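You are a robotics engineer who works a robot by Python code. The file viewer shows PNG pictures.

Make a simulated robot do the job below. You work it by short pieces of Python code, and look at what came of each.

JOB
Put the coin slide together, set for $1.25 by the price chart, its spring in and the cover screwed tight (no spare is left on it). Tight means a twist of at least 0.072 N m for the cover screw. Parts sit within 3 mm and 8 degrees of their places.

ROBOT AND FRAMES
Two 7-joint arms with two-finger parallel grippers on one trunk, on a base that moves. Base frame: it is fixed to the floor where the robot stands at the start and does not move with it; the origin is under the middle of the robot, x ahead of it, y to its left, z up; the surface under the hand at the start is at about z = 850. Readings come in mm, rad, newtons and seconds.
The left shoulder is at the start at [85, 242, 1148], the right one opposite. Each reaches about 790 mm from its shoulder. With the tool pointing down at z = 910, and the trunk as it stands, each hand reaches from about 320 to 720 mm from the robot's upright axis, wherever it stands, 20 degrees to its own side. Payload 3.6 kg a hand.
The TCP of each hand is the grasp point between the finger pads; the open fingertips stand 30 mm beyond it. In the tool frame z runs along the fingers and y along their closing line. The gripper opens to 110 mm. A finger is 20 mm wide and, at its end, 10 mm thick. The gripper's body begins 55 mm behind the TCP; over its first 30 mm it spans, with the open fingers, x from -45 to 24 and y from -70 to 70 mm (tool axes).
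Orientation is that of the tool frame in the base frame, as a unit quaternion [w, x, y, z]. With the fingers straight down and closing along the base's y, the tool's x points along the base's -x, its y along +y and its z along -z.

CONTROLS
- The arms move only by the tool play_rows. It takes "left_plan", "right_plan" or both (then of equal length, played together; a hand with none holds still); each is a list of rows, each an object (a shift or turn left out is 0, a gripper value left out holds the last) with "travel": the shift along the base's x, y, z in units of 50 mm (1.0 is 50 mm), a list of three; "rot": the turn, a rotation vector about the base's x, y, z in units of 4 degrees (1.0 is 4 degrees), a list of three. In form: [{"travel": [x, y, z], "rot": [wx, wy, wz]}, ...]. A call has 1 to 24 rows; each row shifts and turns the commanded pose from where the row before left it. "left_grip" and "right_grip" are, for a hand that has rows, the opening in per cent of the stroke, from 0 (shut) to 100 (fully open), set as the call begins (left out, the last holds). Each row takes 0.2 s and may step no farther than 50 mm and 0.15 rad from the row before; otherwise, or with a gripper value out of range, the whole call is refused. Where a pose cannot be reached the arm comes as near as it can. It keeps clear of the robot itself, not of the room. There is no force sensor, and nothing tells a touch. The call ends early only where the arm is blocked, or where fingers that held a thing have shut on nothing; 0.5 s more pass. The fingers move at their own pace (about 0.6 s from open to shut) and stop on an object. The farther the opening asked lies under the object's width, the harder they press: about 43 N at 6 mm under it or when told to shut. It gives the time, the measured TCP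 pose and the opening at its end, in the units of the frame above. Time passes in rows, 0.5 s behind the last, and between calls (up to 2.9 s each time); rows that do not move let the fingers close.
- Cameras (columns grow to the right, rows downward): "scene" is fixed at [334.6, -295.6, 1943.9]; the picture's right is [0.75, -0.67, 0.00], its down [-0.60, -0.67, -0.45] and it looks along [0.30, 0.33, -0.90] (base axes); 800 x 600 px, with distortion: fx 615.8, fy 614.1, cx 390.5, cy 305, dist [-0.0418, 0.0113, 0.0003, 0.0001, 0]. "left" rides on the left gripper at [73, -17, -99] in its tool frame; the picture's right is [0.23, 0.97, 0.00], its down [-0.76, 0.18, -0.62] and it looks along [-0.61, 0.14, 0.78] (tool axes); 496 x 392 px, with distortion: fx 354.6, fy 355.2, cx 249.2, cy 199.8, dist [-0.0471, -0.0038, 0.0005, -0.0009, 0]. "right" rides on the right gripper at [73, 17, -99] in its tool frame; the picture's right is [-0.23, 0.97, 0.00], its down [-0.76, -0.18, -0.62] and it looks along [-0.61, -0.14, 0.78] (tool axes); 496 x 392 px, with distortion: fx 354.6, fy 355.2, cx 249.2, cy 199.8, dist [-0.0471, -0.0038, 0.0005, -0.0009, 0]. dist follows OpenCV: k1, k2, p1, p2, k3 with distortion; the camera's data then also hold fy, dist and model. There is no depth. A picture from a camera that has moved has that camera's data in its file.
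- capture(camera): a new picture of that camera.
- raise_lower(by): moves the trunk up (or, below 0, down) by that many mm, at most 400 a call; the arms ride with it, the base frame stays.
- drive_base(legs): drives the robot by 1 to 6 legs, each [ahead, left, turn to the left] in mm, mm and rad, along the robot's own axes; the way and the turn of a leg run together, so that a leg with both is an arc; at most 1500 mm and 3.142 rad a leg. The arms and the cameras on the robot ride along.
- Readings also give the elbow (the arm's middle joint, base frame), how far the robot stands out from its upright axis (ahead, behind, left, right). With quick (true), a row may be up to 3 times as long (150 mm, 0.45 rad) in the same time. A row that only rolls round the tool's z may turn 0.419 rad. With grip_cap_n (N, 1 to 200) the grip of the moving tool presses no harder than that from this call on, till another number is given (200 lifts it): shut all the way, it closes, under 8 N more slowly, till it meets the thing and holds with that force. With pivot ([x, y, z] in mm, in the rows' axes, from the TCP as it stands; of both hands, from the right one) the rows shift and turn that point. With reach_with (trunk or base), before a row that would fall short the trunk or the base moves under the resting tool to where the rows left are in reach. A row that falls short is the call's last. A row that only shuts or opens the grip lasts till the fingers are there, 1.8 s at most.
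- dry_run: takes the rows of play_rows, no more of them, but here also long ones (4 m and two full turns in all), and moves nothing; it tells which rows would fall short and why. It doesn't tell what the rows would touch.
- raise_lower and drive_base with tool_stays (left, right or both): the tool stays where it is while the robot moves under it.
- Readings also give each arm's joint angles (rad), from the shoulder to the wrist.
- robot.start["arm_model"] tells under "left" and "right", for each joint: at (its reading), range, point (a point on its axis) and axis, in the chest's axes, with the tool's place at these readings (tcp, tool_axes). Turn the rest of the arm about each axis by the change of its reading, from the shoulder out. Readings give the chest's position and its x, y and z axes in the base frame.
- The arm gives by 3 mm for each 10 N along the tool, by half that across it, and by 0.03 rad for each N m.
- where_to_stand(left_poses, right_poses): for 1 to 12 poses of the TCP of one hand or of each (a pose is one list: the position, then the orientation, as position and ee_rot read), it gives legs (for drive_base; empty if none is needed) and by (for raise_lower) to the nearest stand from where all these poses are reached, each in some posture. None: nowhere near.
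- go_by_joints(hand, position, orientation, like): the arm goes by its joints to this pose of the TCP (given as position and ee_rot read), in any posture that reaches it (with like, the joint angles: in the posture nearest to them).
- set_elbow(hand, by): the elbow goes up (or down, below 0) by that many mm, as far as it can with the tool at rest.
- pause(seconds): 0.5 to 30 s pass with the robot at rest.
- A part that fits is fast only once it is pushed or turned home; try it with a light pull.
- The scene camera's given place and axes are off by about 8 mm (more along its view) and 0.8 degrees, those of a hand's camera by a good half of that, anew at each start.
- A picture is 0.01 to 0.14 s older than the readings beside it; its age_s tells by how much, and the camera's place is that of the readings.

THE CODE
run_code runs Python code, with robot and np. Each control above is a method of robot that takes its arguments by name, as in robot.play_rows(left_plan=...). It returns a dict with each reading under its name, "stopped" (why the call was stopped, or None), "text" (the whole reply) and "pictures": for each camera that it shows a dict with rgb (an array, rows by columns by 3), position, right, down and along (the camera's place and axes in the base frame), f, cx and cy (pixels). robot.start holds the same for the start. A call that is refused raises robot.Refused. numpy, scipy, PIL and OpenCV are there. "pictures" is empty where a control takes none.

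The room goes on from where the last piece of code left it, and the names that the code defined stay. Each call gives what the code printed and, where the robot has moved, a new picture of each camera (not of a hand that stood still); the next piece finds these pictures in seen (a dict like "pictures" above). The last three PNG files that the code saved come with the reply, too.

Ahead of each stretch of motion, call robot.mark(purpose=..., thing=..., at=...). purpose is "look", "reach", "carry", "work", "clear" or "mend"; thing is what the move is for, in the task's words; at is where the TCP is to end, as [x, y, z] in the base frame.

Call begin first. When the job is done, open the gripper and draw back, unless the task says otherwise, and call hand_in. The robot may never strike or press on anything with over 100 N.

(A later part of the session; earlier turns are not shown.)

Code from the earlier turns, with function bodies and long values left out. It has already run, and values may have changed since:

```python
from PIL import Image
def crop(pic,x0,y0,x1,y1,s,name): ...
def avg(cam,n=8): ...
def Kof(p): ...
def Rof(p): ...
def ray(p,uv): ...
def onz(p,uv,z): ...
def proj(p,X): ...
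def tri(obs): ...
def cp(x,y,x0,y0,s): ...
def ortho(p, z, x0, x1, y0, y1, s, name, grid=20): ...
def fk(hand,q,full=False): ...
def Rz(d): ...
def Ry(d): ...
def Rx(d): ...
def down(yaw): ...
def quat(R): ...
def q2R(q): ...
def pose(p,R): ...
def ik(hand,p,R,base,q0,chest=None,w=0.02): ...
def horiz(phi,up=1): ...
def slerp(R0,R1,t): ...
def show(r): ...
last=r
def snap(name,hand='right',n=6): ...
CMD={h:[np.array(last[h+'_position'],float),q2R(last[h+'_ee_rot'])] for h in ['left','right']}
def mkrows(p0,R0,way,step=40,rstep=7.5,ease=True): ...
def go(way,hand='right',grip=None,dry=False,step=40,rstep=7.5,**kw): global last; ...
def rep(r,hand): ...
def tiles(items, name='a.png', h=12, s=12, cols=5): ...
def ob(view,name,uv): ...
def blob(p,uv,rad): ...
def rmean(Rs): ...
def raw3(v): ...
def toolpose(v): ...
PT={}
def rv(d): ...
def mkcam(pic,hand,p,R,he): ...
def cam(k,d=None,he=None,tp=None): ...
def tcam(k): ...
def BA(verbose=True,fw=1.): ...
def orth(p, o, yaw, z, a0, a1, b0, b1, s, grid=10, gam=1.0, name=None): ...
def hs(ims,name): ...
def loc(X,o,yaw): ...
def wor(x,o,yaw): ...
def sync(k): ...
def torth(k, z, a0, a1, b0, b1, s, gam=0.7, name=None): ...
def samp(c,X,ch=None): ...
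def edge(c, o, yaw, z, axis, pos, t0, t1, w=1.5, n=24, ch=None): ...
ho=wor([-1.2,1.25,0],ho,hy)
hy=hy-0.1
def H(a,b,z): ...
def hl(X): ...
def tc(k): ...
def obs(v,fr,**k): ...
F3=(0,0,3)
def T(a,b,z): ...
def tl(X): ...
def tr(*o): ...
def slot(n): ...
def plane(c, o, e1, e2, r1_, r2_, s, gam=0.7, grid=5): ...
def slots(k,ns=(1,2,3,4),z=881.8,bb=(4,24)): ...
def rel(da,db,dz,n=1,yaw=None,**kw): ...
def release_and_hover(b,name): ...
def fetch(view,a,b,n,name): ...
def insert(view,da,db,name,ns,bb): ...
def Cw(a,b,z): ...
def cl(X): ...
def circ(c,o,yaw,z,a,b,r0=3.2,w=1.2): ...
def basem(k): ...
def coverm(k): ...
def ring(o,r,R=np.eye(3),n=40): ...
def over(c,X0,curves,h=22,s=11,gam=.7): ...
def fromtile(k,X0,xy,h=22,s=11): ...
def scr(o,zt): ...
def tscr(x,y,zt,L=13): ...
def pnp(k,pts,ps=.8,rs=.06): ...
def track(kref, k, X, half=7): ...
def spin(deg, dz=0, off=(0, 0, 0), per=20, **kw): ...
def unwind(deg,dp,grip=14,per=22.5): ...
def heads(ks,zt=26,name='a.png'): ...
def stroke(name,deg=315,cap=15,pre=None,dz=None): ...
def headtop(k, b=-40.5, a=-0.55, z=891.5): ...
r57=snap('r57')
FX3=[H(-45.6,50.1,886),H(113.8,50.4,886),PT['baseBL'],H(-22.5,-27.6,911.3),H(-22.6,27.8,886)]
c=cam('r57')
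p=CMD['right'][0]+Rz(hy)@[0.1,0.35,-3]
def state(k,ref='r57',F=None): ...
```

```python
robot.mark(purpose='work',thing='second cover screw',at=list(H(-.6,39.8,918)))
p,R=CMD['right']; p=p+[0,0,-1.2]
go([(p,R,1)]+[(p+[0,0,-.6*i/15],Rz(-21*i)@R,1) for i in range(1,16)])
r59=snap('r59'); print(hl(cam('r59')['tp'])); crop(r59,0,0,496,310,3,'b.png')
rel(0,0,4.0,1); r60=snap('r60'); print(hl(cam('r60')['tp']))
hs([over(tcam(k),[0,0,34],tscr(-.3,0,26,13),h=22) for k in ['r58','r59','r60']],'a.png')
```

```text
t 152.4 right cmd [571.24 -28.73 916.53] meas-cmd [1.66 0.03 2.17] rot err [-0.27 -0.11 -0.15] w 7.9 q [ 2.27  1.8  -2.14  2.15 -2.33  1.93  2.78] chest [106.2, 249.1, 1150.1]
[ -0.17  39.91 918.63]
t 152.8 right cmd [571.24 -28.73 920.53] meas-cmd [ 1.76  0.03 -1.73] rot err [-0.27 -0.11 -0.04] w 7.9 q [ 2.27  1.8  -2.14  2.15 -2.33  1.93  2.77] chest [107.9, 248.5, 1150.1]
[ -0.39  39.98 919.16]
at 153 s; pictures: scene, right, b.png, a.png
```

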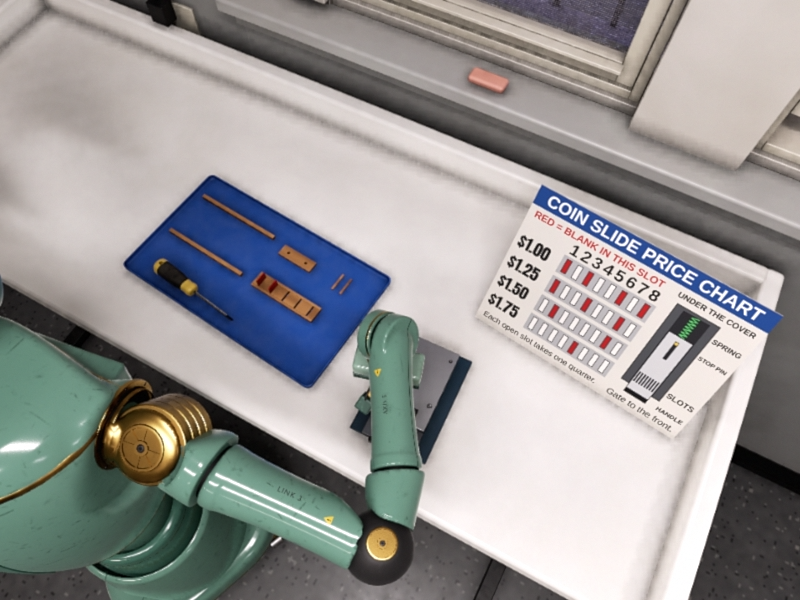

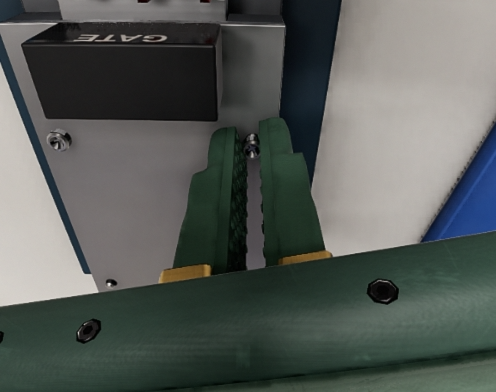

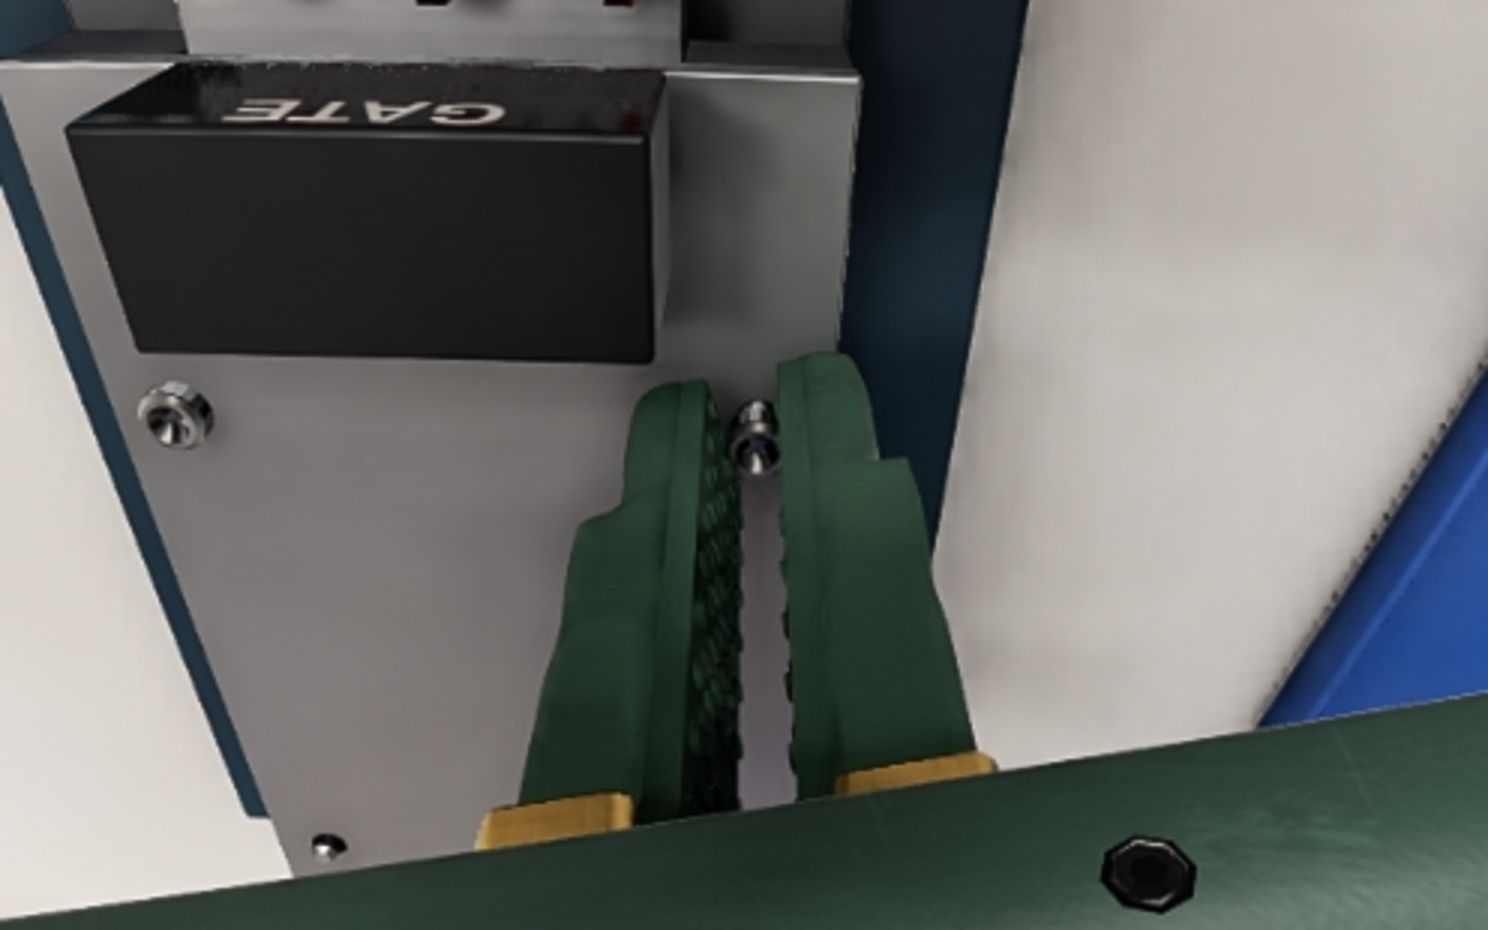

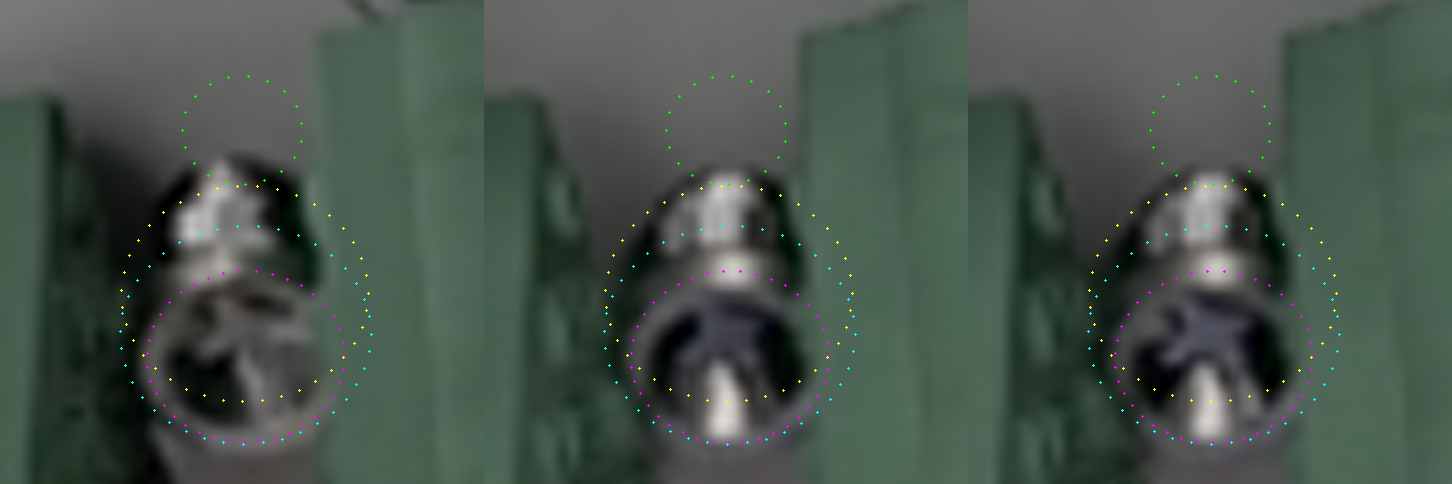

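```python
ks=[]
for i,z in enumerate([918.9,918.3,917.8,917.4]):
    unwind(315,[0,0,-1.7 if i==0 else 0]); k='u%d'%i; snap(k); state(k); headtop(k,b=39.8,a=-.6,z=z-26)
    d=np.array([-.6,39.8,z])-hl(cam(k)['tp'])
    if np.abs(d).max()>2.5: print('off',d); break
    stroke('t%d'%i,pre=CMD['right'][0]+Rz(hy)@np.clip(d,-1.6,1.6),cap=15); ks+=['t%dc'%i,'t%de'%i]
Image.fromarray(np.vstack([np.hstack([torth(k,26,-8,8,-8,8,22) for k in kk]) for kk in [['u%d'%i for i in range(len(ks)//2)],ks[0::2],ks[1::2]]])).save('a.png')
```

```text
t 153.4 right cmd [571.24 -28.73 918.83] meas-cmd [ 1.96 -0.47  1.27] rot err [-0.27 -0.11 -0.04] w 13.9 q [ 2.27  1.8  -2.13  2.15 -2.33  1.94  2.77] chest [106.9, 248.8, 1150.6]
t 156.7 right cmd [571.24 -28.73 918.83] meas-cmd [ 0.06  0.63 -0.23] rot err [-0.08 -0.04  0.33] w 13.9 q [ 1.75  1.76 -1.7   2.15 -2.19  1.76 -2.63] chest [106.7, 248.9, 1151.0]
pnp [-0.29  0.61 -0.03  0.01 -0.01 -0.02] [ 0.   -0.14 -0.1   0.3   0.06  0.01  0.04 -0.08]
u0 tool [ -1.03  41.   919.18] cmd [ -1.18  40.1  918.83]
u0 ring at [-0.7 39.7] top z 892.89
t 157.5 right cmd [572.09 -29.68 918.55] meas-cmd [ 0.11  1.18 -0.85] rot err [-0.08 -0.04  0.21] w 8.1 q [ 1.75  1.76 -1.7   2.15 -2.19  1.76 -2.63] chest [106.6, 248.9, 1151.0]
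t 161.4 right cmd [572.09 -29.68 917.85] meas-cmd [1.11 2.28 0.45] rot err [-0.09  0.07 -0.15] w 7.8 q [ 2.29  1.8  -2.16  2.14 -2.33  1.93  2.77] chest [107.3, 249.0, 1153.2]
t 162.6 right cmd [572.09 -29.68 917.85] meas-cmd [-0.09  0.08  2.65] rot err [-0.2   0.03 -0.04] w 13.6 q [ 2.29  1.8  -2.15  2.14 -2.33  1.93  2.77] chest [107.2, 249.1, 1153.3]
t 165.8 right cmd [572.09 -29.68 917.85] meas-cmd [1.41 0.48 0.75] rot err [ 0.03 -0.16  0.33] w 13.6 q [ 1.75  1.76 -1.7   2.14 -2.19  1.75 -2.63] chest [107.4, 248.6, 1151.8]
pnp [-0.37  0.52  0.54  0.01 -0.04 -0.11] [ 0.39 -0.38 -0.3   0.89 -0.12 -0.06 -0.09  0.04]
u1 tool [ -0.27  39.43 919.05] cmd [ -0.75  38.91 917.85]
u1 ring at [-0.9 39.9] top z 891.81
t 166.6 right cmd [571.64 -29.46 917.1 ] meas-cmd [0.96 0.66 1.7 ] rot err [ 0.03 -0.16  0.33] w 7.9 q [ 1.75  1.76 -1.7   2.15 -2.19  1.75 -2.63] chest [107.2, 248.6, 1151.8]
t 170.1 right cmd [571.64 -29.46 916.4 ] meas-cmd [0.26 1.46 1.6 ] rot err [ 0.06 -0.01 -0.29] w 7.9 q [ 2.26  1.8  -2.14  2.15 -2.32  1.91  2.79] chest [107.4, 248.6, 1152.3]
t 170.7 right cmd [571.64 -29.46 916.4 ] meas-cmd [-0.04  1.76  1.9 ] rot err [-0.02 -0.15  0.32] w 14.0 q [ 2.25  1.8  -2.13  2.15 -2.32  1.91  2.78] chest [107.0, 250.0, 1151.3]
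t 174.0 right cmd [571.64 -29.46 916.4 ] meas-cmd [0.16 1.16 3.8 ] rot err [0.04 0.07 0.21] w 14.0 q [ 1.73  1.76 -1.68  2.15 -2.18  1.75 -2.63] chest [107.1, 250.0, 1150.3]
pnp [-0.66 -0.33 -0.48 -0.   -0.   -0.02] [-0.06 -0.26 -0.23  0.22  0.15  0.    0.01  0.07]
u2 tool [ -0.47  40.4  919.14] cmd [ -1.09  39.28 916.4 ]
u2 ring at [-0.6 39.8] top z 891.8
t 174.8 right cmd [571.74 -30.06 915.06] meas-cmd [-0.14  1.26  2.24] rot err [0.04 0.07 0.21] w 7.8 q [ 1.72  1.77 -1.68  2.15 -2.18  1.74 -2.63] chest [107.2, 250.4, 1150.3]
t 178.8 right cmd [571.74 -30.06 914.36] meas-cmd [-0.44  0.46  1.84] rot err [-0.34  0.1   0.07] w 7.8 q [ 2.31  1.81 -2.18  2.14 -2.34  1.94  2.76] chest [106.6, 249.0, 1152.6]
t 180.2 right cmd [571.74 -30.06 914.36] meas-cmd [0.36 0.76 2.84] rot err [-0.34  0.1   0.07] w 13.7 q [ 2.31  1.81 -2.17  2.14 -2.34  1.94  2.76] chest [106.7, 248.9, 1152.6]
t 183.5 right cmd [571.74 -30.06 914.36] meas-cmd [0.46 0.26 3.34] rot err [0.04 0.07 0.56] w 13.7 q [ 1.7   1.77 -1.66  2.15 -2.17  1.74 -2.63] chest [108.2, 250.9, 1149.4]
pnp [-0.42  0.29 -0.65  0.01 -0.03 -0.12] [ 0.33  0.02 -0.33  0.69 -0.29 -0.15  0.12 -0.32]
u3 tool [ -1.54  39.69 916.88] cmd [ -1.22  38.68 914.36]
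u3 ring at [-1. 40.] top z 890.68
t 184.7 right cmd [572.57 -29.61 914.88] meas-cmd [0.73 0.71 2.42] rot err [-0.05  0.31  0.33] w 7.8 q [ 1.7   1.76 -1.66  2.14 -2.17  1.75 -2.64] chest [108.2, 250.8, 1149.4]
t 188.4 right cmd [572.57 -29.61 914.18] meas-cmd [-0.07  1.51  2.22] rot err [-0.12  0.18 -0.4 ] w 7.8 q [ 2.3   1.8  -2.17  2.14 -2.33  1.93  2.78] chest [107.2, 249.2, 1151.1]
at 188 s; pictures: scene, a.png
```

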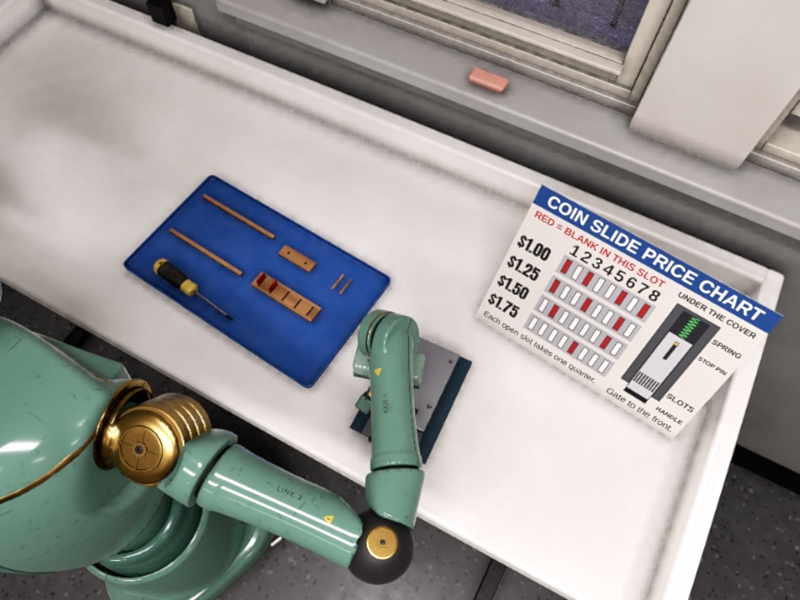

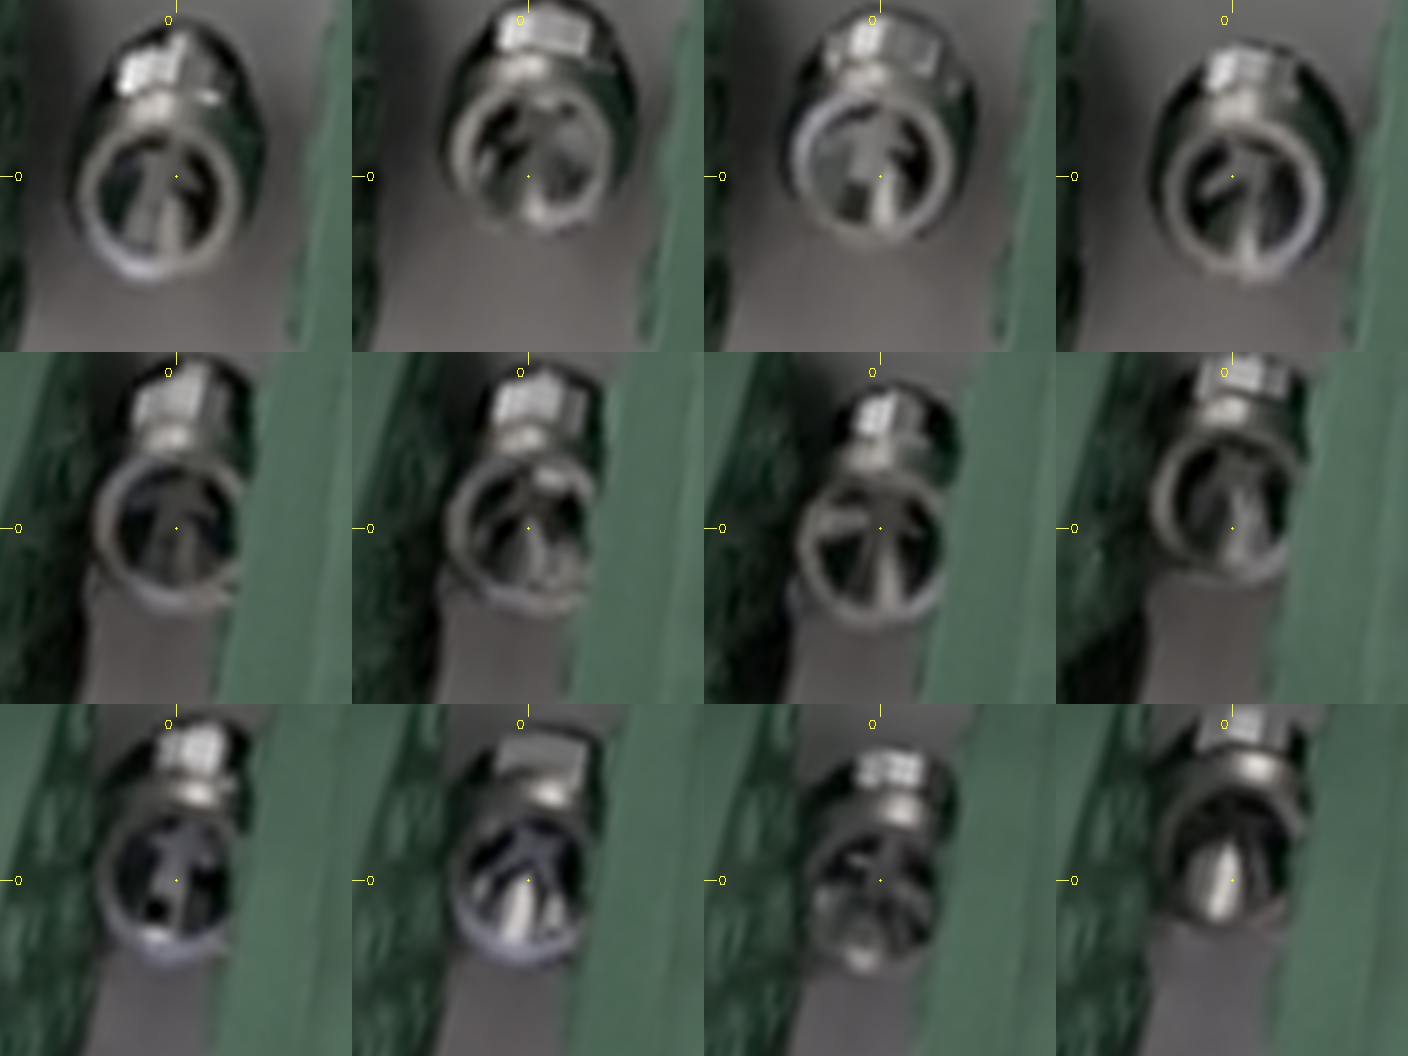

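```python
unwind(315,[0,0,0]); k='u4'; snap(k); state(k); headtop(k,b=39.8,a=-.6,z=890.3)
d=np.array([-.8,39.9,917.0])-hl(cam(k)['tp']); print(d)
stroke('t4',deg=285,pre=CMD['right'][0]+Rz(hy)@np.clip(d,-1.6,1.6),cap=10,dz=-.3)
spin(30,0); snap('t4f')
p=CMD['right'][0]
robot.mark(purpose='clear',thing='second cover screw',at=list(H(-.5,40,950)))
go([(p,None,1)],grip=17); snap('r61')
heads(['u4','t4c','t4e'],zt=27); heads(['t4e','t4f','r61'],zt=27,name='b.png')
```

```text
t 189.5 right cmd [572.57 -29.61 914.18] meas-cmd [0.53 1.71 4.92] rot err [ 0.09 -0.11  0.32] w 13.7 q [ 2.3   1.81 -2.16  2.14 -2.33  1.93  2.77] chest [107.0, 249.3, 1151.2]
t 192.9 right cmd [572.57 -29.61 914.18] meas-cmd [1.83 0.51 4.42] rot err [-0.19 -0.03  0.21] w 13.7 q [ 1.72  1.76 -1.68  2.14 -2.18  1.75 -2.63] chest [108.6, 249.7, 1151.2]
pnp [-0.39  0.34 -0.56  0.02 -0.01 -0.01] [-0.03 -0.05  0.02  0.28  0.21 -0.13 -0.16 -0.07]
u4 tool [  1.07  39.48 918.74] cmd [ -0.28  38.78 914.18]
u4 ring at [-0.7 39.7] top z 890.29
[-1.87  0.42 -1.74]
t 193.7 right cmd [570.93 -29.83 912.58] meas-cmd [1.27 0.93 4.02] rot err [-0.2  -0.14  0.21] w 8.3 q [ 1.72  1.76 -1.68  2.15 -2.18  1.74 -2.63] chest [108.8, 249.6, 1151.3]
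t 197.0 right cmd [570.93 -29.83 912.28] meas-cmd [0.77 0.53 4.32] rot err [-0.14 -0.1  -0.18] w 8.3 q [ 2.21  1.8  -2.1   2.15 -2.31  1.89  2.27] chest [106.8, 249.4, 1151.5]
t 198.0 right cmd [570.93 -29.83 912.28] meas-cmd [0.97 0.93 4.22] rot err [-0.16 -0.08 -0.15] w 8.0 q [ 2.29  1.81 -2.17  2.14 -2.33  1.92  2.78] chest [107.0, 249.6, 1151.6]
t 198.6 right cmd [570.93 -29.83 912.28] meas-cmd [0.17 1.13 3.52] rot err [-0.05 -0.04 -0.04] w 17.2 q [ 2.29  1.81 -2.17  2.14 -2.33  1.92  2.77] chest [106.9, 249.4, 1151.6]
at 199 s; pictures: scene, right, a.png, b.png
```

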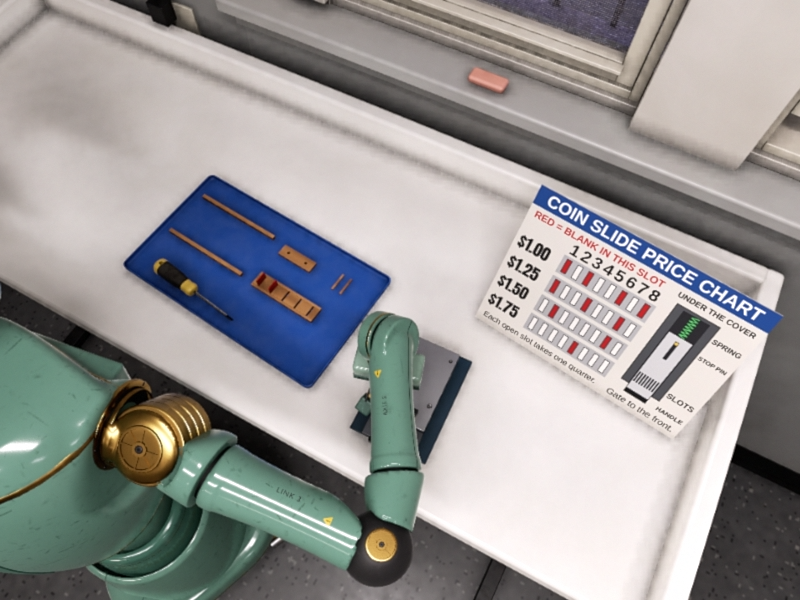

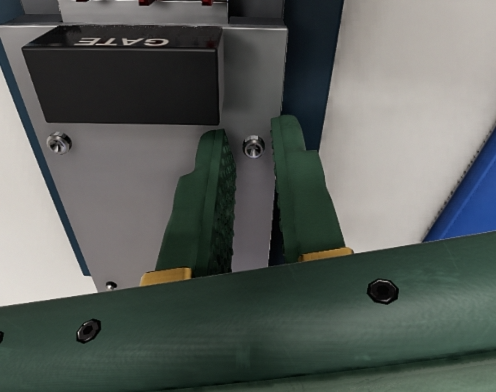

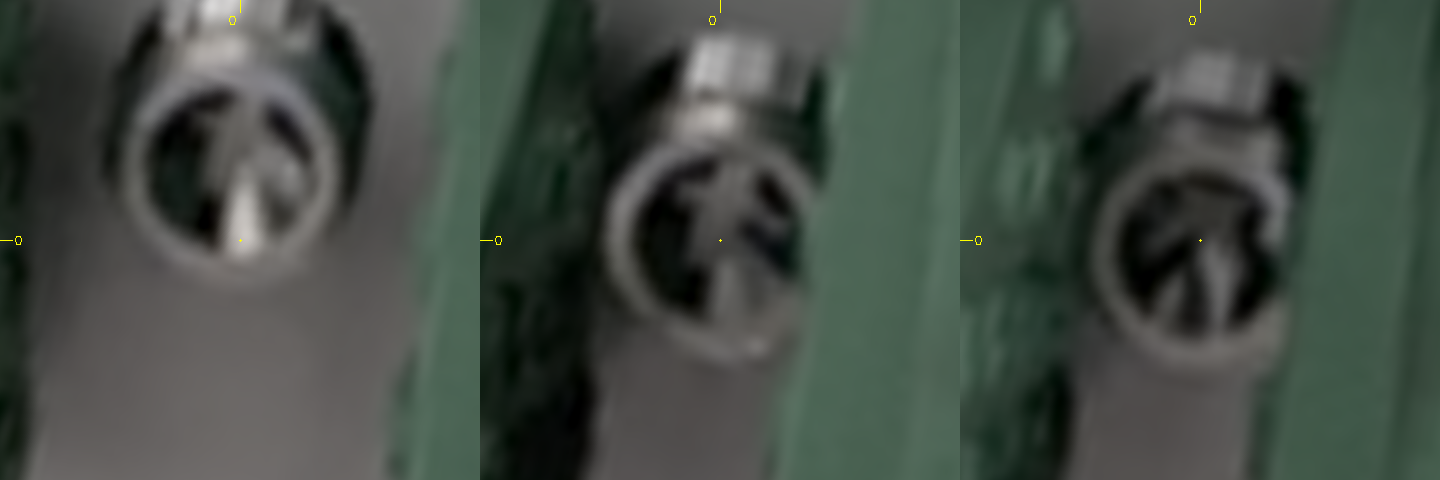

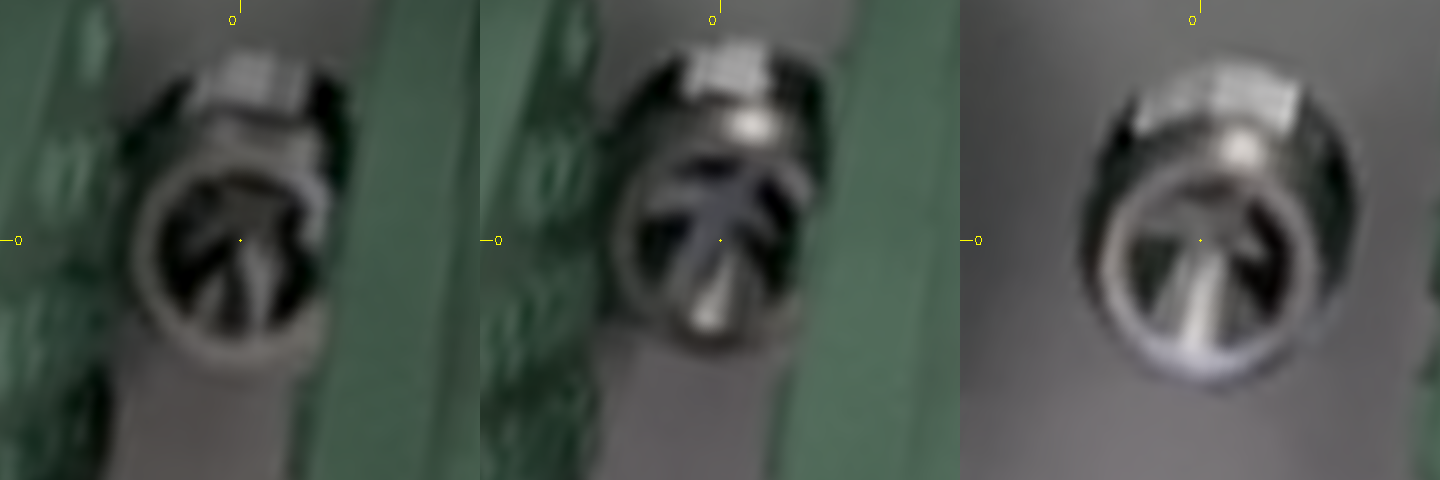

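```python
tip,e=tr(('r1',(110,60,5),(84,98)),('r2',F3,(649,734)),('r33',F3,(1367,529)),('r20',F3,(375,834))); print('tip',tip,e)
fr,e=tr(('r1',(110,60,5),(591,148)),('r33',F3,(852,626)),('l0',(100,40,4),(847,170))); print('front',fr,e)
en,e=tr(('r1',(110,60,5),(1110,204)),('l0',(100,40,4),(1230,190)),('r3',F3,(922,650))); print('end',en,e)
print(np.linalg.norm(tip-fr),np.linalg.norm(en-fr),(fr-tip)/np.linalg.norm(tip-fr),(en-fr)/np.linalg.norm(en-fr))
ax=(en-tip)/np.linalg.norm(en-tip); ims=[]
for k in ['r1','r33','r2','l0']:
    c=cam(k); n=np.cross(ax,(en+tip)/2-c['position']); n/=np.linalg.norm(n); n*=np.sign(n[0])
    ims.append(plane(c,tip,ax,n,(-5,220),(-22,22),6.5,grid=10))
Image.fromarray(np.vstack(ims)).save('a.png')
ims=[]
for k in ['r1','r33','r20']:
    c=cam(k); n=np.cross(ax,tip-c['position']); n/=np.linalg.norm(n); n*=np.sign(n[0]); ims.append(plane(c,tip,ax,n,(-4,24),(-6,6),25,grid=2,gam=.45))
Image.fromarray(np.vstack(ims)).save('b.png')
print(last['text'])
```

```text
tip [442.37 281.19 857.8 ] [0.42, 0.48, 0.57, 0.78]
front [420.67 380.97 864.91] [0.08, 0.52, 0.29]
end [399.69 483.54 869.15] [0.37, 1.99, 2.48]
102.36259980983826 104.77638632595564 [-0.21  0.97  0.07] [-0.2   0.98  0.04]
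time_s: 198.6
left_position: [224.2, 655.0, 1152.8]
left_ee_rot: [0.001, -0.259, 0.966, 0.0]
left_gripper_width: 110.2
left_joint angles: [-0.047, 2.197, 0.649, 2.105, 2.859, -1.861, 1.393]
left_elbow: [-58.9, 709.5, 1336.8]
right_position: [571.1, -28.7, 915.8]
right_ee_rot: [0.0, -0.315, 0.949, -0.001]
right_gripper_width: 17.2
right_joint angles: [2.29, 1.81, -2.166, 2.143, -2.335, 1.923, 2.772]
right_elbow: [366.7, -238.9, 1109.8]
right joints allow a turn about the tool's z of: [0.524, -5.76]
trunk travel left (down, up): [-265.0, 498.0]
robot x, y, heading: [48.7, 217.4, 0.523]
stands out: [422.0, 309.0, 562.0, 616.0]
chest position: [106.9, 249.4, 1151.6]
chest axes: [[0.8525, 0.4905, -0.1805], [-0.4987, 0.8668, 0.0], [0.1564, 0.09, 0.9836]]
at 199 s; pictures: a.png, b.png
```

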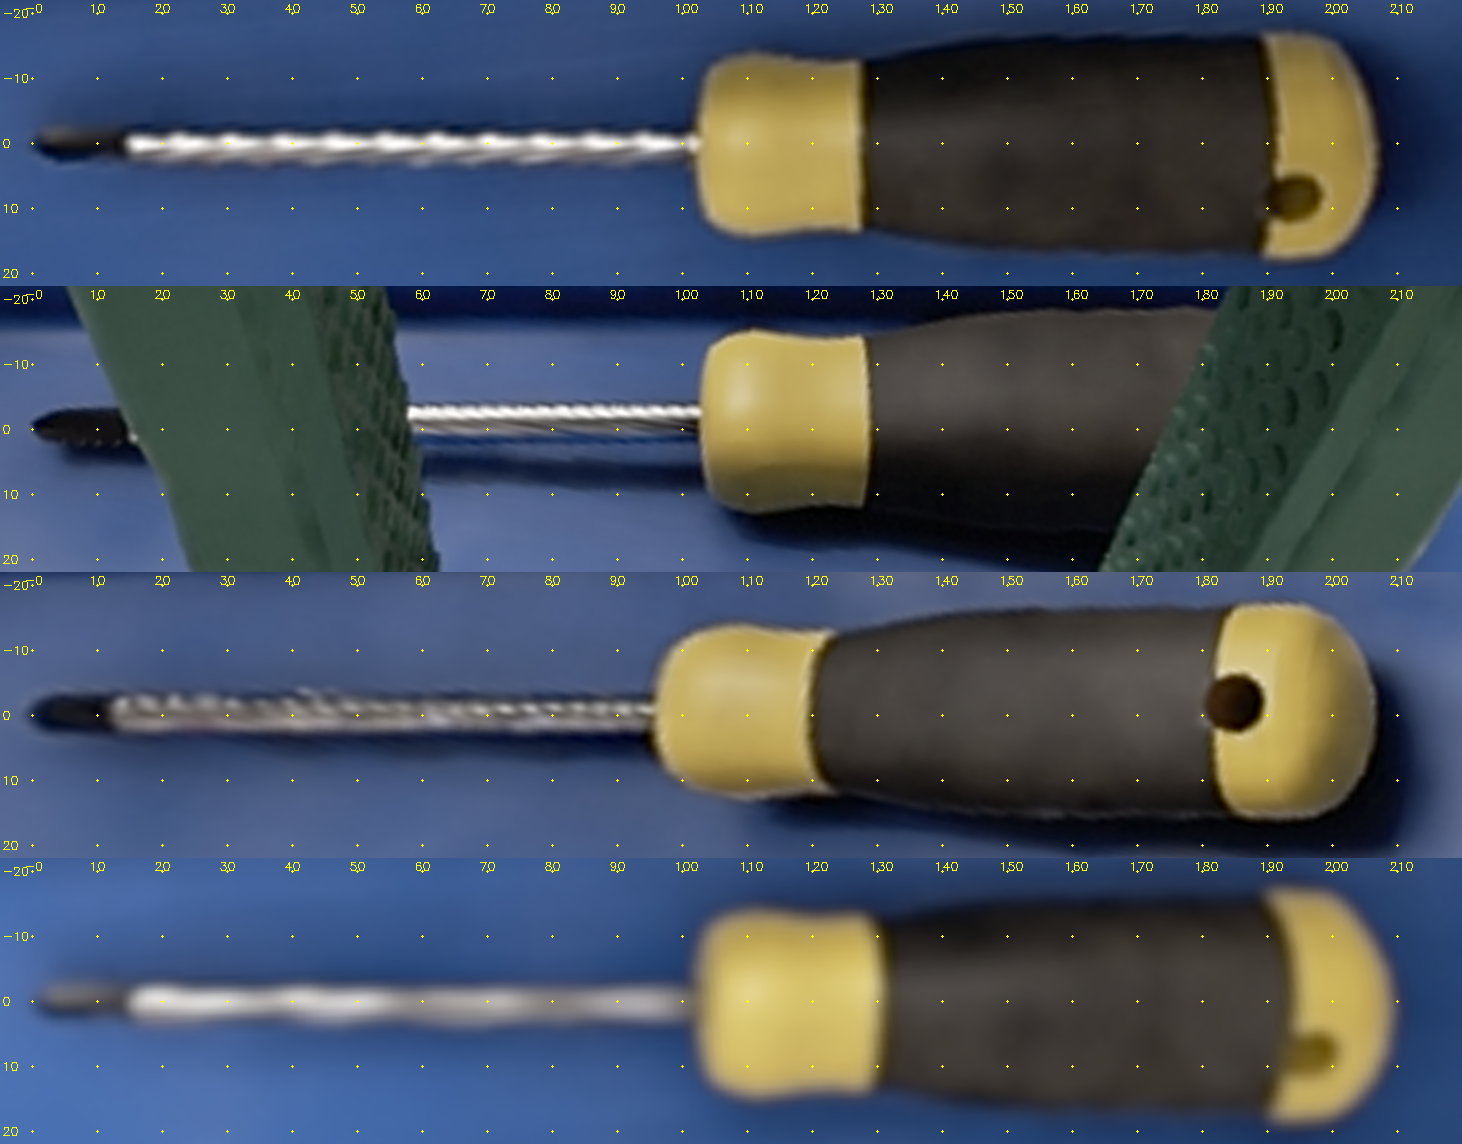

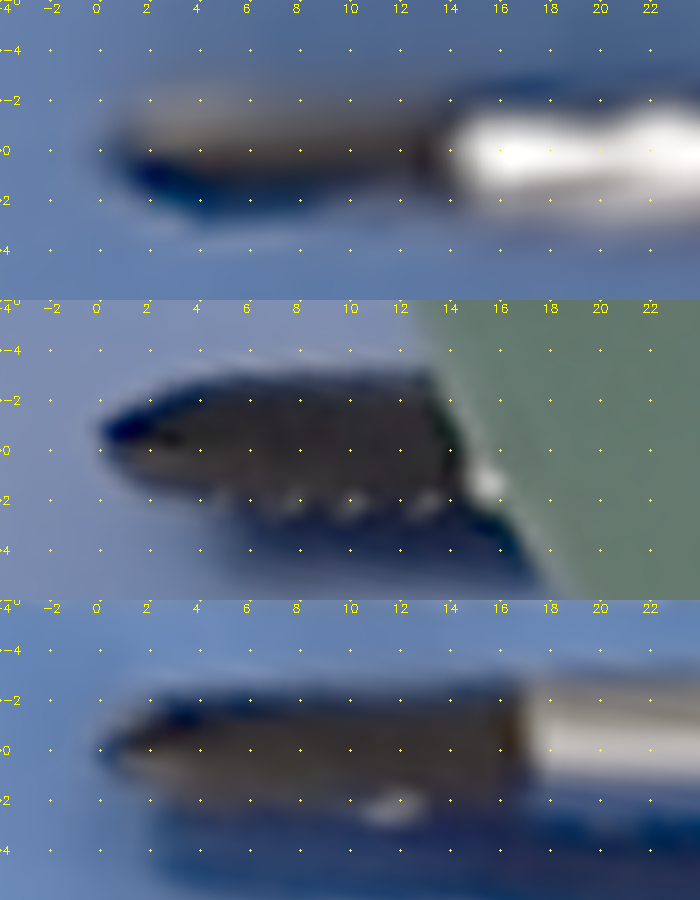

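```python
dax=np.array([-0.209,0.976,0.064]); dax/=np.linalg.norm(dax); dtip=tip.copy(); dG=dtip+dax*122
yv=np.cross([0,0,-1],dax); yv/=np.linalg.norm(yv); RG=np.c_[dax,yv,np.cross(dax,yv)]; print(dG,RG)
CMD['left']=[np.array(last['left_position'],float),q2R(last['left_ee_rot'])]
HO=np.array([490,225,1020.]); phi=-28
go([(dG+[0,0,75],RG,6),(dG+[0,0,20],RG,1),(dG+[0,0,80],RG,1),(HO,horiz(phi),10)],hand='left',dry=True)
ch=(np.array(last['chest position']),rmean([np.array(last['chest axes']).T])); qL=np.array(last['left_joint angles'])
for q0 in [[1.7,.9,-1.7,2,2.2,-1.6,-.5],[1.7,.9,-1.7,2,-2.1,1.7,0],[1.0,.9,-1.0,2,2.2,-1.6,-.5]]:
    q,e,er=ik('left',dG+[0,0,75],RG,None,np.array(q0),ch); print('pre',q,round(e,1),round(er,1))
    path=np.array([ch[1]@fk('left',qL+(q-qL)*t)[0]+ch[0] for t in np.linspace(0,1,9)]); print(path.T)
    way=[(dG+[0,0,75],RG),(dG+[0,0,20],RG),(dG+[0,0,80],RG),(HO,horiz(phi))]
    for (a,Ra),(b,Rb) in zip(way[:-1],way[1:]):
        for t in np.linspace(0,1,9)[1:]:
            q,e,er=ik('left',a+(b-a)*t,slerp(Ra,Rb,t),None,q,ch)
            if t==1 or e>1 or (b is HO and t in(.25,.5,.75)): print('  ',t,q,round(e,1),round(er,1))
```

```text
[416.88 400.24 865.6 ] [[-0.21  0.98 -0.01]
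 [ 0.98  0.21  0.06]
 [ 0.06  0.   -1.  ]]
18 left hand would fall short: row 4, 5, 6, 7, 8, 9, 10, 11, 12, 13, 14, 15, 16, 17, 18 (row 4: joint 1, 2 at its end (1 is at the shoulder); short by 33.0 mm and 0.157 rad; another posture of the arm reaches the last pose; with reach_with the robot looks for a place from which the rows are in reach)
pre [ 1.95  0.1  -1.83  1.78  2.19 -1.63  0.24] 0.0 0.0
[[ 223.97  198.25  200.04  239.45  302.19  360.98  395.8   407.88  416.88]
 [ 654.35  711.37  732.56  713.95  656.9   572.    481.69  416.04  400.24]
 [1153.76 1133.09 1087.11 1038.49 1006.86  994.22  985.73  966.41  940.6 ]]
   1.0 [ 1.83  0.08 -1.89  1.75  2.05 -1.57  0.23] 0.0 0.0
   1.0 [ 1.96  0.1  -1.82  1.78  2.21 -1.63  0.24] 0.0 0.0
   0.25 [ 2.04 -0.07 -1.84  1.94  1.81 -1.7   0.26] 0.0 0.0
   0.5 [ 2.08 -0.21 -1.92  2.05  1.38 -1.8   0.21] 0.0 0.0
   0.75 [ 2.14 -0.31 -2.1   2.09  0.84 -1.75  0.07] 0.0 0.0
   1.0 [ 2.18 -0.35 -2.28  1.99  0.2  -1.55 -0.14] 0.0 0.0
pre [ 1.5   0.11 -1.37  1.78 -2.66  2.33  2.01] 0.0 0.0
[[ 223.97  275.34  308.04  344.35  390.69  417.6   409.72  400.3   416.88]
 [ 654.35  773.31  858.97  858.24  756.72  593.26  452.96  398.46  400.24]
 [1153.76 1162.91 1189.69 1210.42 1205.78 1156.55 1061.98  969.53  940.6 ]]
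   1.0 [ 1.39  0.12 -1.43  1.75 -2.73  2.24  2.03] 0.0 0.0
   1.0 [ 1.51  0.11 -1.37  1.78 -2.66  2.34  2.  ] 0.0 0.0
   0.25 [ 1.73 -0.02 -1.6   1.94 -2.81  2.15  2.  ] 0.0 0.0
   0.5 [ 2.15 -0.23 -1.96  2.05 -2.81  1.71  2.32] 0.0 0.0
   0.625 [ 2.41 -0.35 -2.07  2.08 -2.81  1.46  2.5 ] 12.4 3.1
   0.75 [ 2.54 -0.35 -2.05  2.07 -2.81  1.3   2.4 ] 37.7 10.3
   0.875 [ 2.6  -0.35 -2.02  2.02 -2.81  1.15  2.23] 58.3 17.6
   1.0 [ 2.56 -0.35 -1.98  1.9  -2.81  0.97  1.97] 72.3 24.6
pre [ 1.7   0.13 -1.58  1.78  2.16 -1.99  0.42] 0.0 0.0
[[ 223.97  195.18  189.1   217.88  273.4   334.25  380.17  404.55  416.88]
 [ 654.35  714.42  740.66  729.92  683.75  610.12  524.59  448.15  400.24]
 [1153.76 1131.53 1082.5  1026.7   984.3   963.24  956.55  951.    940.6 ]]
   1.0 [ 1.57  0.13 -1.62  1.75  2.   -1.95  0.38] 0.0 0.0
   1.0 [ 1.72  0.13 -1.58  1.78  2.18 -2.    0.42] 0.0 0.0
   0.25 [ 1.76 -0.02 -1.63  1.94  1.82 -2.1   0.35] 0.0 0.0
   0.5 [ 1.77 -0.12 -1.75  2.05  1.36 -2.12  0.12] 0.0 0.0
   0.75 [ 1.91 -0.19 -1.99  2.09  0.77 -1.84 -0.15] 0.0 0.0
   1.0 [ 2.13 -0.31 -2.26  1.99  0.17 -1.53 -0.21] 0.0 0.0
at 199 s; pictures: scene
```

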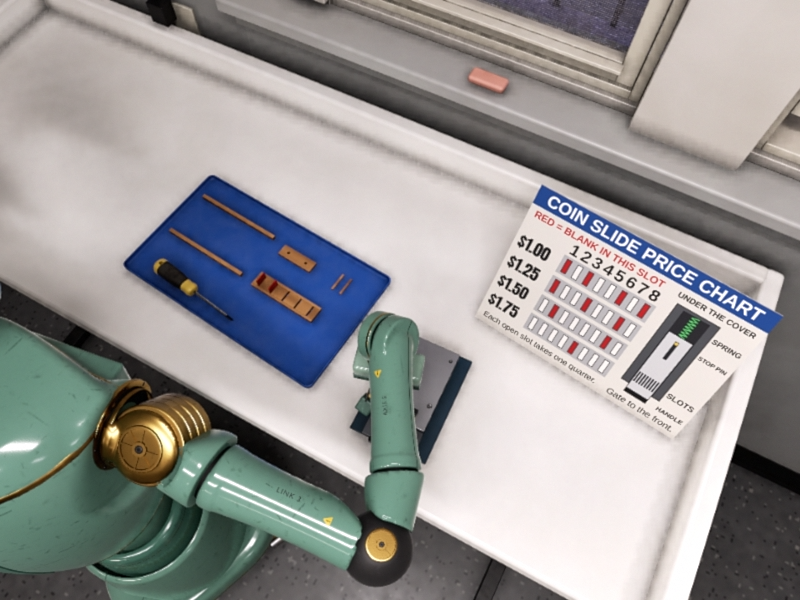

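```python
qp,e,er=ik('left',dG+[0,0,75],RG,None,np.array([1.6,.9,-1.5,2,2.2,-1.6,-.5]),ch); print(qp)
for HO,phi in [((470,390,1030),-25),((480,380,1020),-45),((500,350,1020),-35)]:
    q=qp.copy(); HO=np.array(HO,float)
    for t in np.linspace(0,1,9)[1:]: q,e,er=ik('left',dG+[0,0,75]+(HO-dG-[0,0,75])*t,slerp(RG,horiz(phi),t),None,q,ch)
    pts=fk('left',q,True)[2]@ch[1].T+ch[0]; print(HO,phi,q,round(e,1),'elbow',pts[3],'wrist',pts[5])
    q,e,er=ik('right',HO+[0,0,50],down(phi+180),None,np.array([1.8,.5,-1.5,1.8,-2.2,2,1.3]),ch); pts=fk('right',q,True)[2]@ch[1].T+ch[0]; print('   R',q,round(e,1),pts[3])
robot.mark(purpose='reach',thing='screwdriver',at=list(dG+[0,0,21]))
r=robot.go_by_joints(hand='left',position=[float(a) for a in dG-RG[:,2]*72],orientation=quat(RG),like=[float(a) for a in qp]); last=r; print(r['text'])
CMD['left']=[dG-RG[:,2]*72,RG.copy()]
l1=snap('l1','left'); crop(l1,0,0,496,310,3,'a.png')
```

```text
[ 1.84  0.12 -1.72  1.78  2.17 -1.78  0.32]
[ 470.  390. 1030.] -25 [ 2.19  0.14 -2.48  2.23 -0.2  -1.45 -0.15] 0.0 elbow [ 242.17  637.19 1259.91] wrist [ 297.82  470.46 1029.97]
   R [ 1.93  0.39 -1.4   1.76 -2.14  2.21  1.59] 0.0 [ 544.14  117.27 1207.47]
[ 480.  380. 1020.] -45 [ 2.    0.37 -2.31  2.02 -0.99 -0.84 -0.11] 0.0 elbow [ 211.74  695.89 1201.39] wrist [ 345.72  514.49 1019.97]
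   R [ 1.88  0.42 -1.37  1.79 -2.21  2.25  1.9 ] 0.0 [ 548.93  107.34 1191.37]
[ 500.  350. 1020.] -35 [ 2.09  0.12 -2.39  2.04 -0.46 -1.17 -0.18] 0.0 elbow [ 255.26  633.86 1232.79] wrist [ 344.41  459.13 1019.96]
   R [ 1.9   0.53 -1.4   1.84 -2.16  2.22  1.68] 0.0 [ 552.84   72.67 1196.06]
Traceback (most recent call last):
  File "code73", line 9, in <module>
    r=robot.go_by_joints(hand='left',position=[float(a) for a in dG-RG[:,2]*72],orientation=quat(RG),like=[float(a) for a in qp]); last=r; print(r['text'])
Refused: it found no way there; nothing moved
at 199 s; pictures: scene
```

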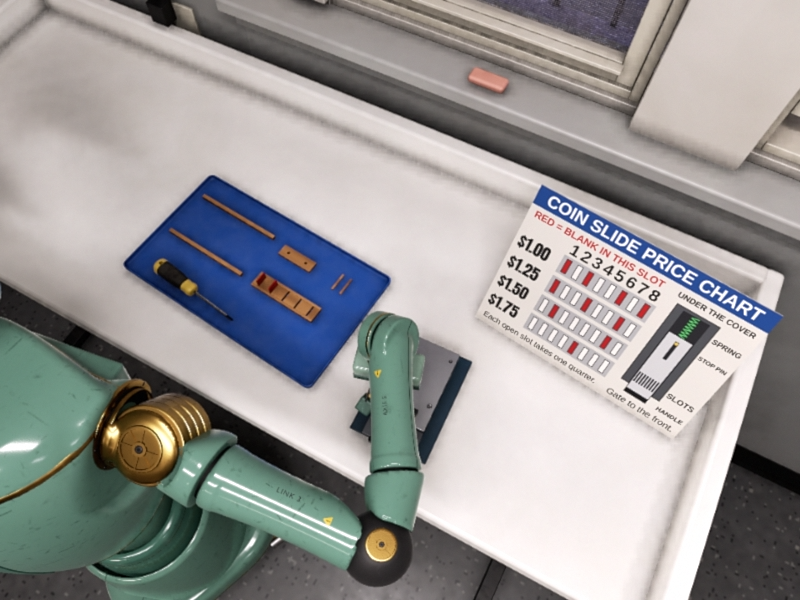

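```python
done=False
for tgt in [dG+[0,0,110],dG+[-10,30,140],np.array([370,480,1040.]),np.array([330,550,1080.]),np.array([280,620,1120.])]:
    for j1 in [1.95,1.6,2.2]:
        qq,e,er=ik('left',tgt,RG,None,np.array([j1,.5,-j1+.15,2,2.2,-1.7,.2]),ch)
        if e>1: continue
        try:
            r=robot.go_by_joints(hand='left',position=[float(a) for a in tgt],orientation=quat(RG),like=[float(a) for a in qq]); done=True
        except robot.Refused as ex: print(tgt,qq,ex); continue
        last=r; print('went',tgt,qq); print(r['text']); CMD['left']=[tgt.copy(),RG.copy()]; break
    if done: break
if done: l1=snap('l1','left')
```

```text
[416.88 400.24 975.6 ] [ 1.99  0.12 -1.76  1.78  2.28 -1.72  0.27] it found no way there; nothing moved
[416.88 400.24 975.6 ] [ 1.86  0.13 -1.63  1.78  2.27 -1.91  0.37] it found no way there; nothing moved
[416.88 400.24 975.6 ] [ 2.08  0.09 -1.85  1.78  2.31 -1.59  0.19] it found no way there; nothing moved
[ 406.88  430.24 1005.6 ] [ 2.06  0.22 -1.74  1.83  2.36 -1.76  0.23] it found no way there; nothing moved
[ 406.88  430.24 1005.6 ] [ 1.93  0.23 -1.61  1.83  2.35 -1.94  0.35] it found no way there; nothing moved
[ 406.88  430.24 1005.6 ] [ 2.15  0.2  -1.84  1.83  2.38 -1.63  0.15] it found no way there; nothing moved
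[ 370.  480. 1040.] [ 2.15  0.42 -1.73  1.98  2.45 -1.81  0.2 ] it found no way there; nothing moved
[ 370.  480. 1040.] [ 2.01  0.43 -1.58  1.98  2.46 -1.99  0.32] it found no way there; nothing moved
[ 370.  480. 1040.] [ 2.25  0.4  -1.84  1.98  2.46 -1.68  0.1 ] it found no way there; nothing moved
went [ 330.  550. 1080.] [ 2.26  0.67 -1.73  2.07  2.58 -1.93  0.09]
time_s: 203.3
left_position: [329.2, 549.7, 1080.1]
left_ee_rot: [-0.024, 0.628, 0.777, 0.019]
left_gripper_width: 110.2
left_joint angles: [2.244, 0.675, -1.723, 2.068, 2.58, -1.934, 0.103]
left_elbow: [117.7, 733.5, 1268.6]
right_position: [571.5, -28.5, 915.8]
right_ee_rot: [-0.001, -0.315, 0.949, -0.002]
right_gripper_width: 17.2
right_joint angles: [2.293, 1.808, -2.169, 2.143, -2.335, 1.925, 2.772]
right_elbow: [367.6, -233.2, 1110.2]
trunk travel left (down, up): [-265.0, 498.0]
robot x, y, heading: [48.7, 217.4, 0.523]
stands out: [479.0, 309.0, 479.0, 616.0]
chest position: [107.0, 249.4, 1151.6]
chest axes: [[0.8525, 0.4906, -0.1806], [-0.4988, 0.8667, 0.0001], [0.1565, 0.09, 0.9836]]
at 203 s; pictures: scene, left
```

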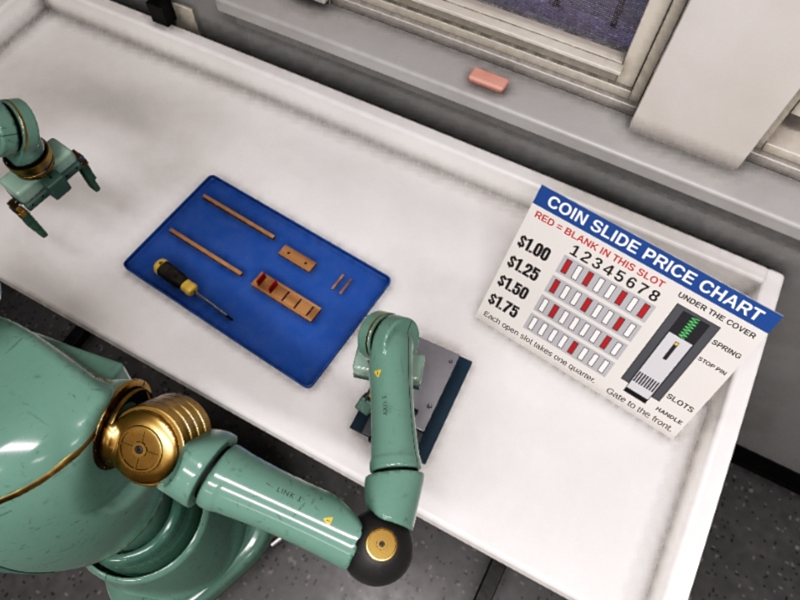

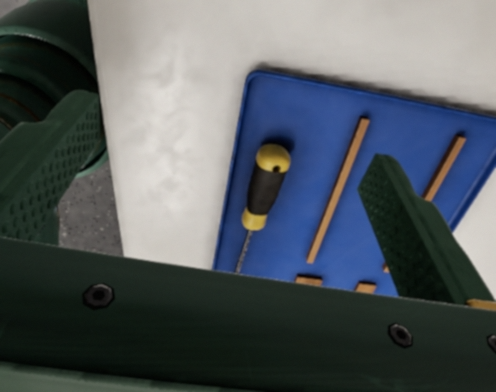

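```python
HO=np.array([495,360,1020.]); phi=-35
def Lp(P,R,d=21): return P-R[:,2]*d
r=go([(Lp(dG,RG,62),RG,6),(Lp(dG,RG),RG,1),(Lp(dG,RG,70),RG,1),(Lp(HO,horiz(phi)),horiz(phi),14)],hand='left',dry=True)
if 'every row' in r['text']:
    go([(Lp(dG,RG,85)+[-6,12,0],RG),(Lp(dG,RG,60),RG,1)],hand='left',grip=48)
    l2=snap('l2','left'); crop(l2,0,0,496,310,3,'a.png'); crop(l1,0,0,496,310,3,'b.png')
```

```text
22 every row is in reach
t 205.1 left cmd [417.69 396.48 925.48] meas-cmd [0.11 0.22 1.12] rot err [-0.09  0.09 -0.07] w 47.4 q [ 1.88  0.09 -1.81  1.76  2.15 -1.66  0.27] chest [107.2, 249.2, 1151.5]
at 205 s; pictures: scene, left, a.png, b.png
```

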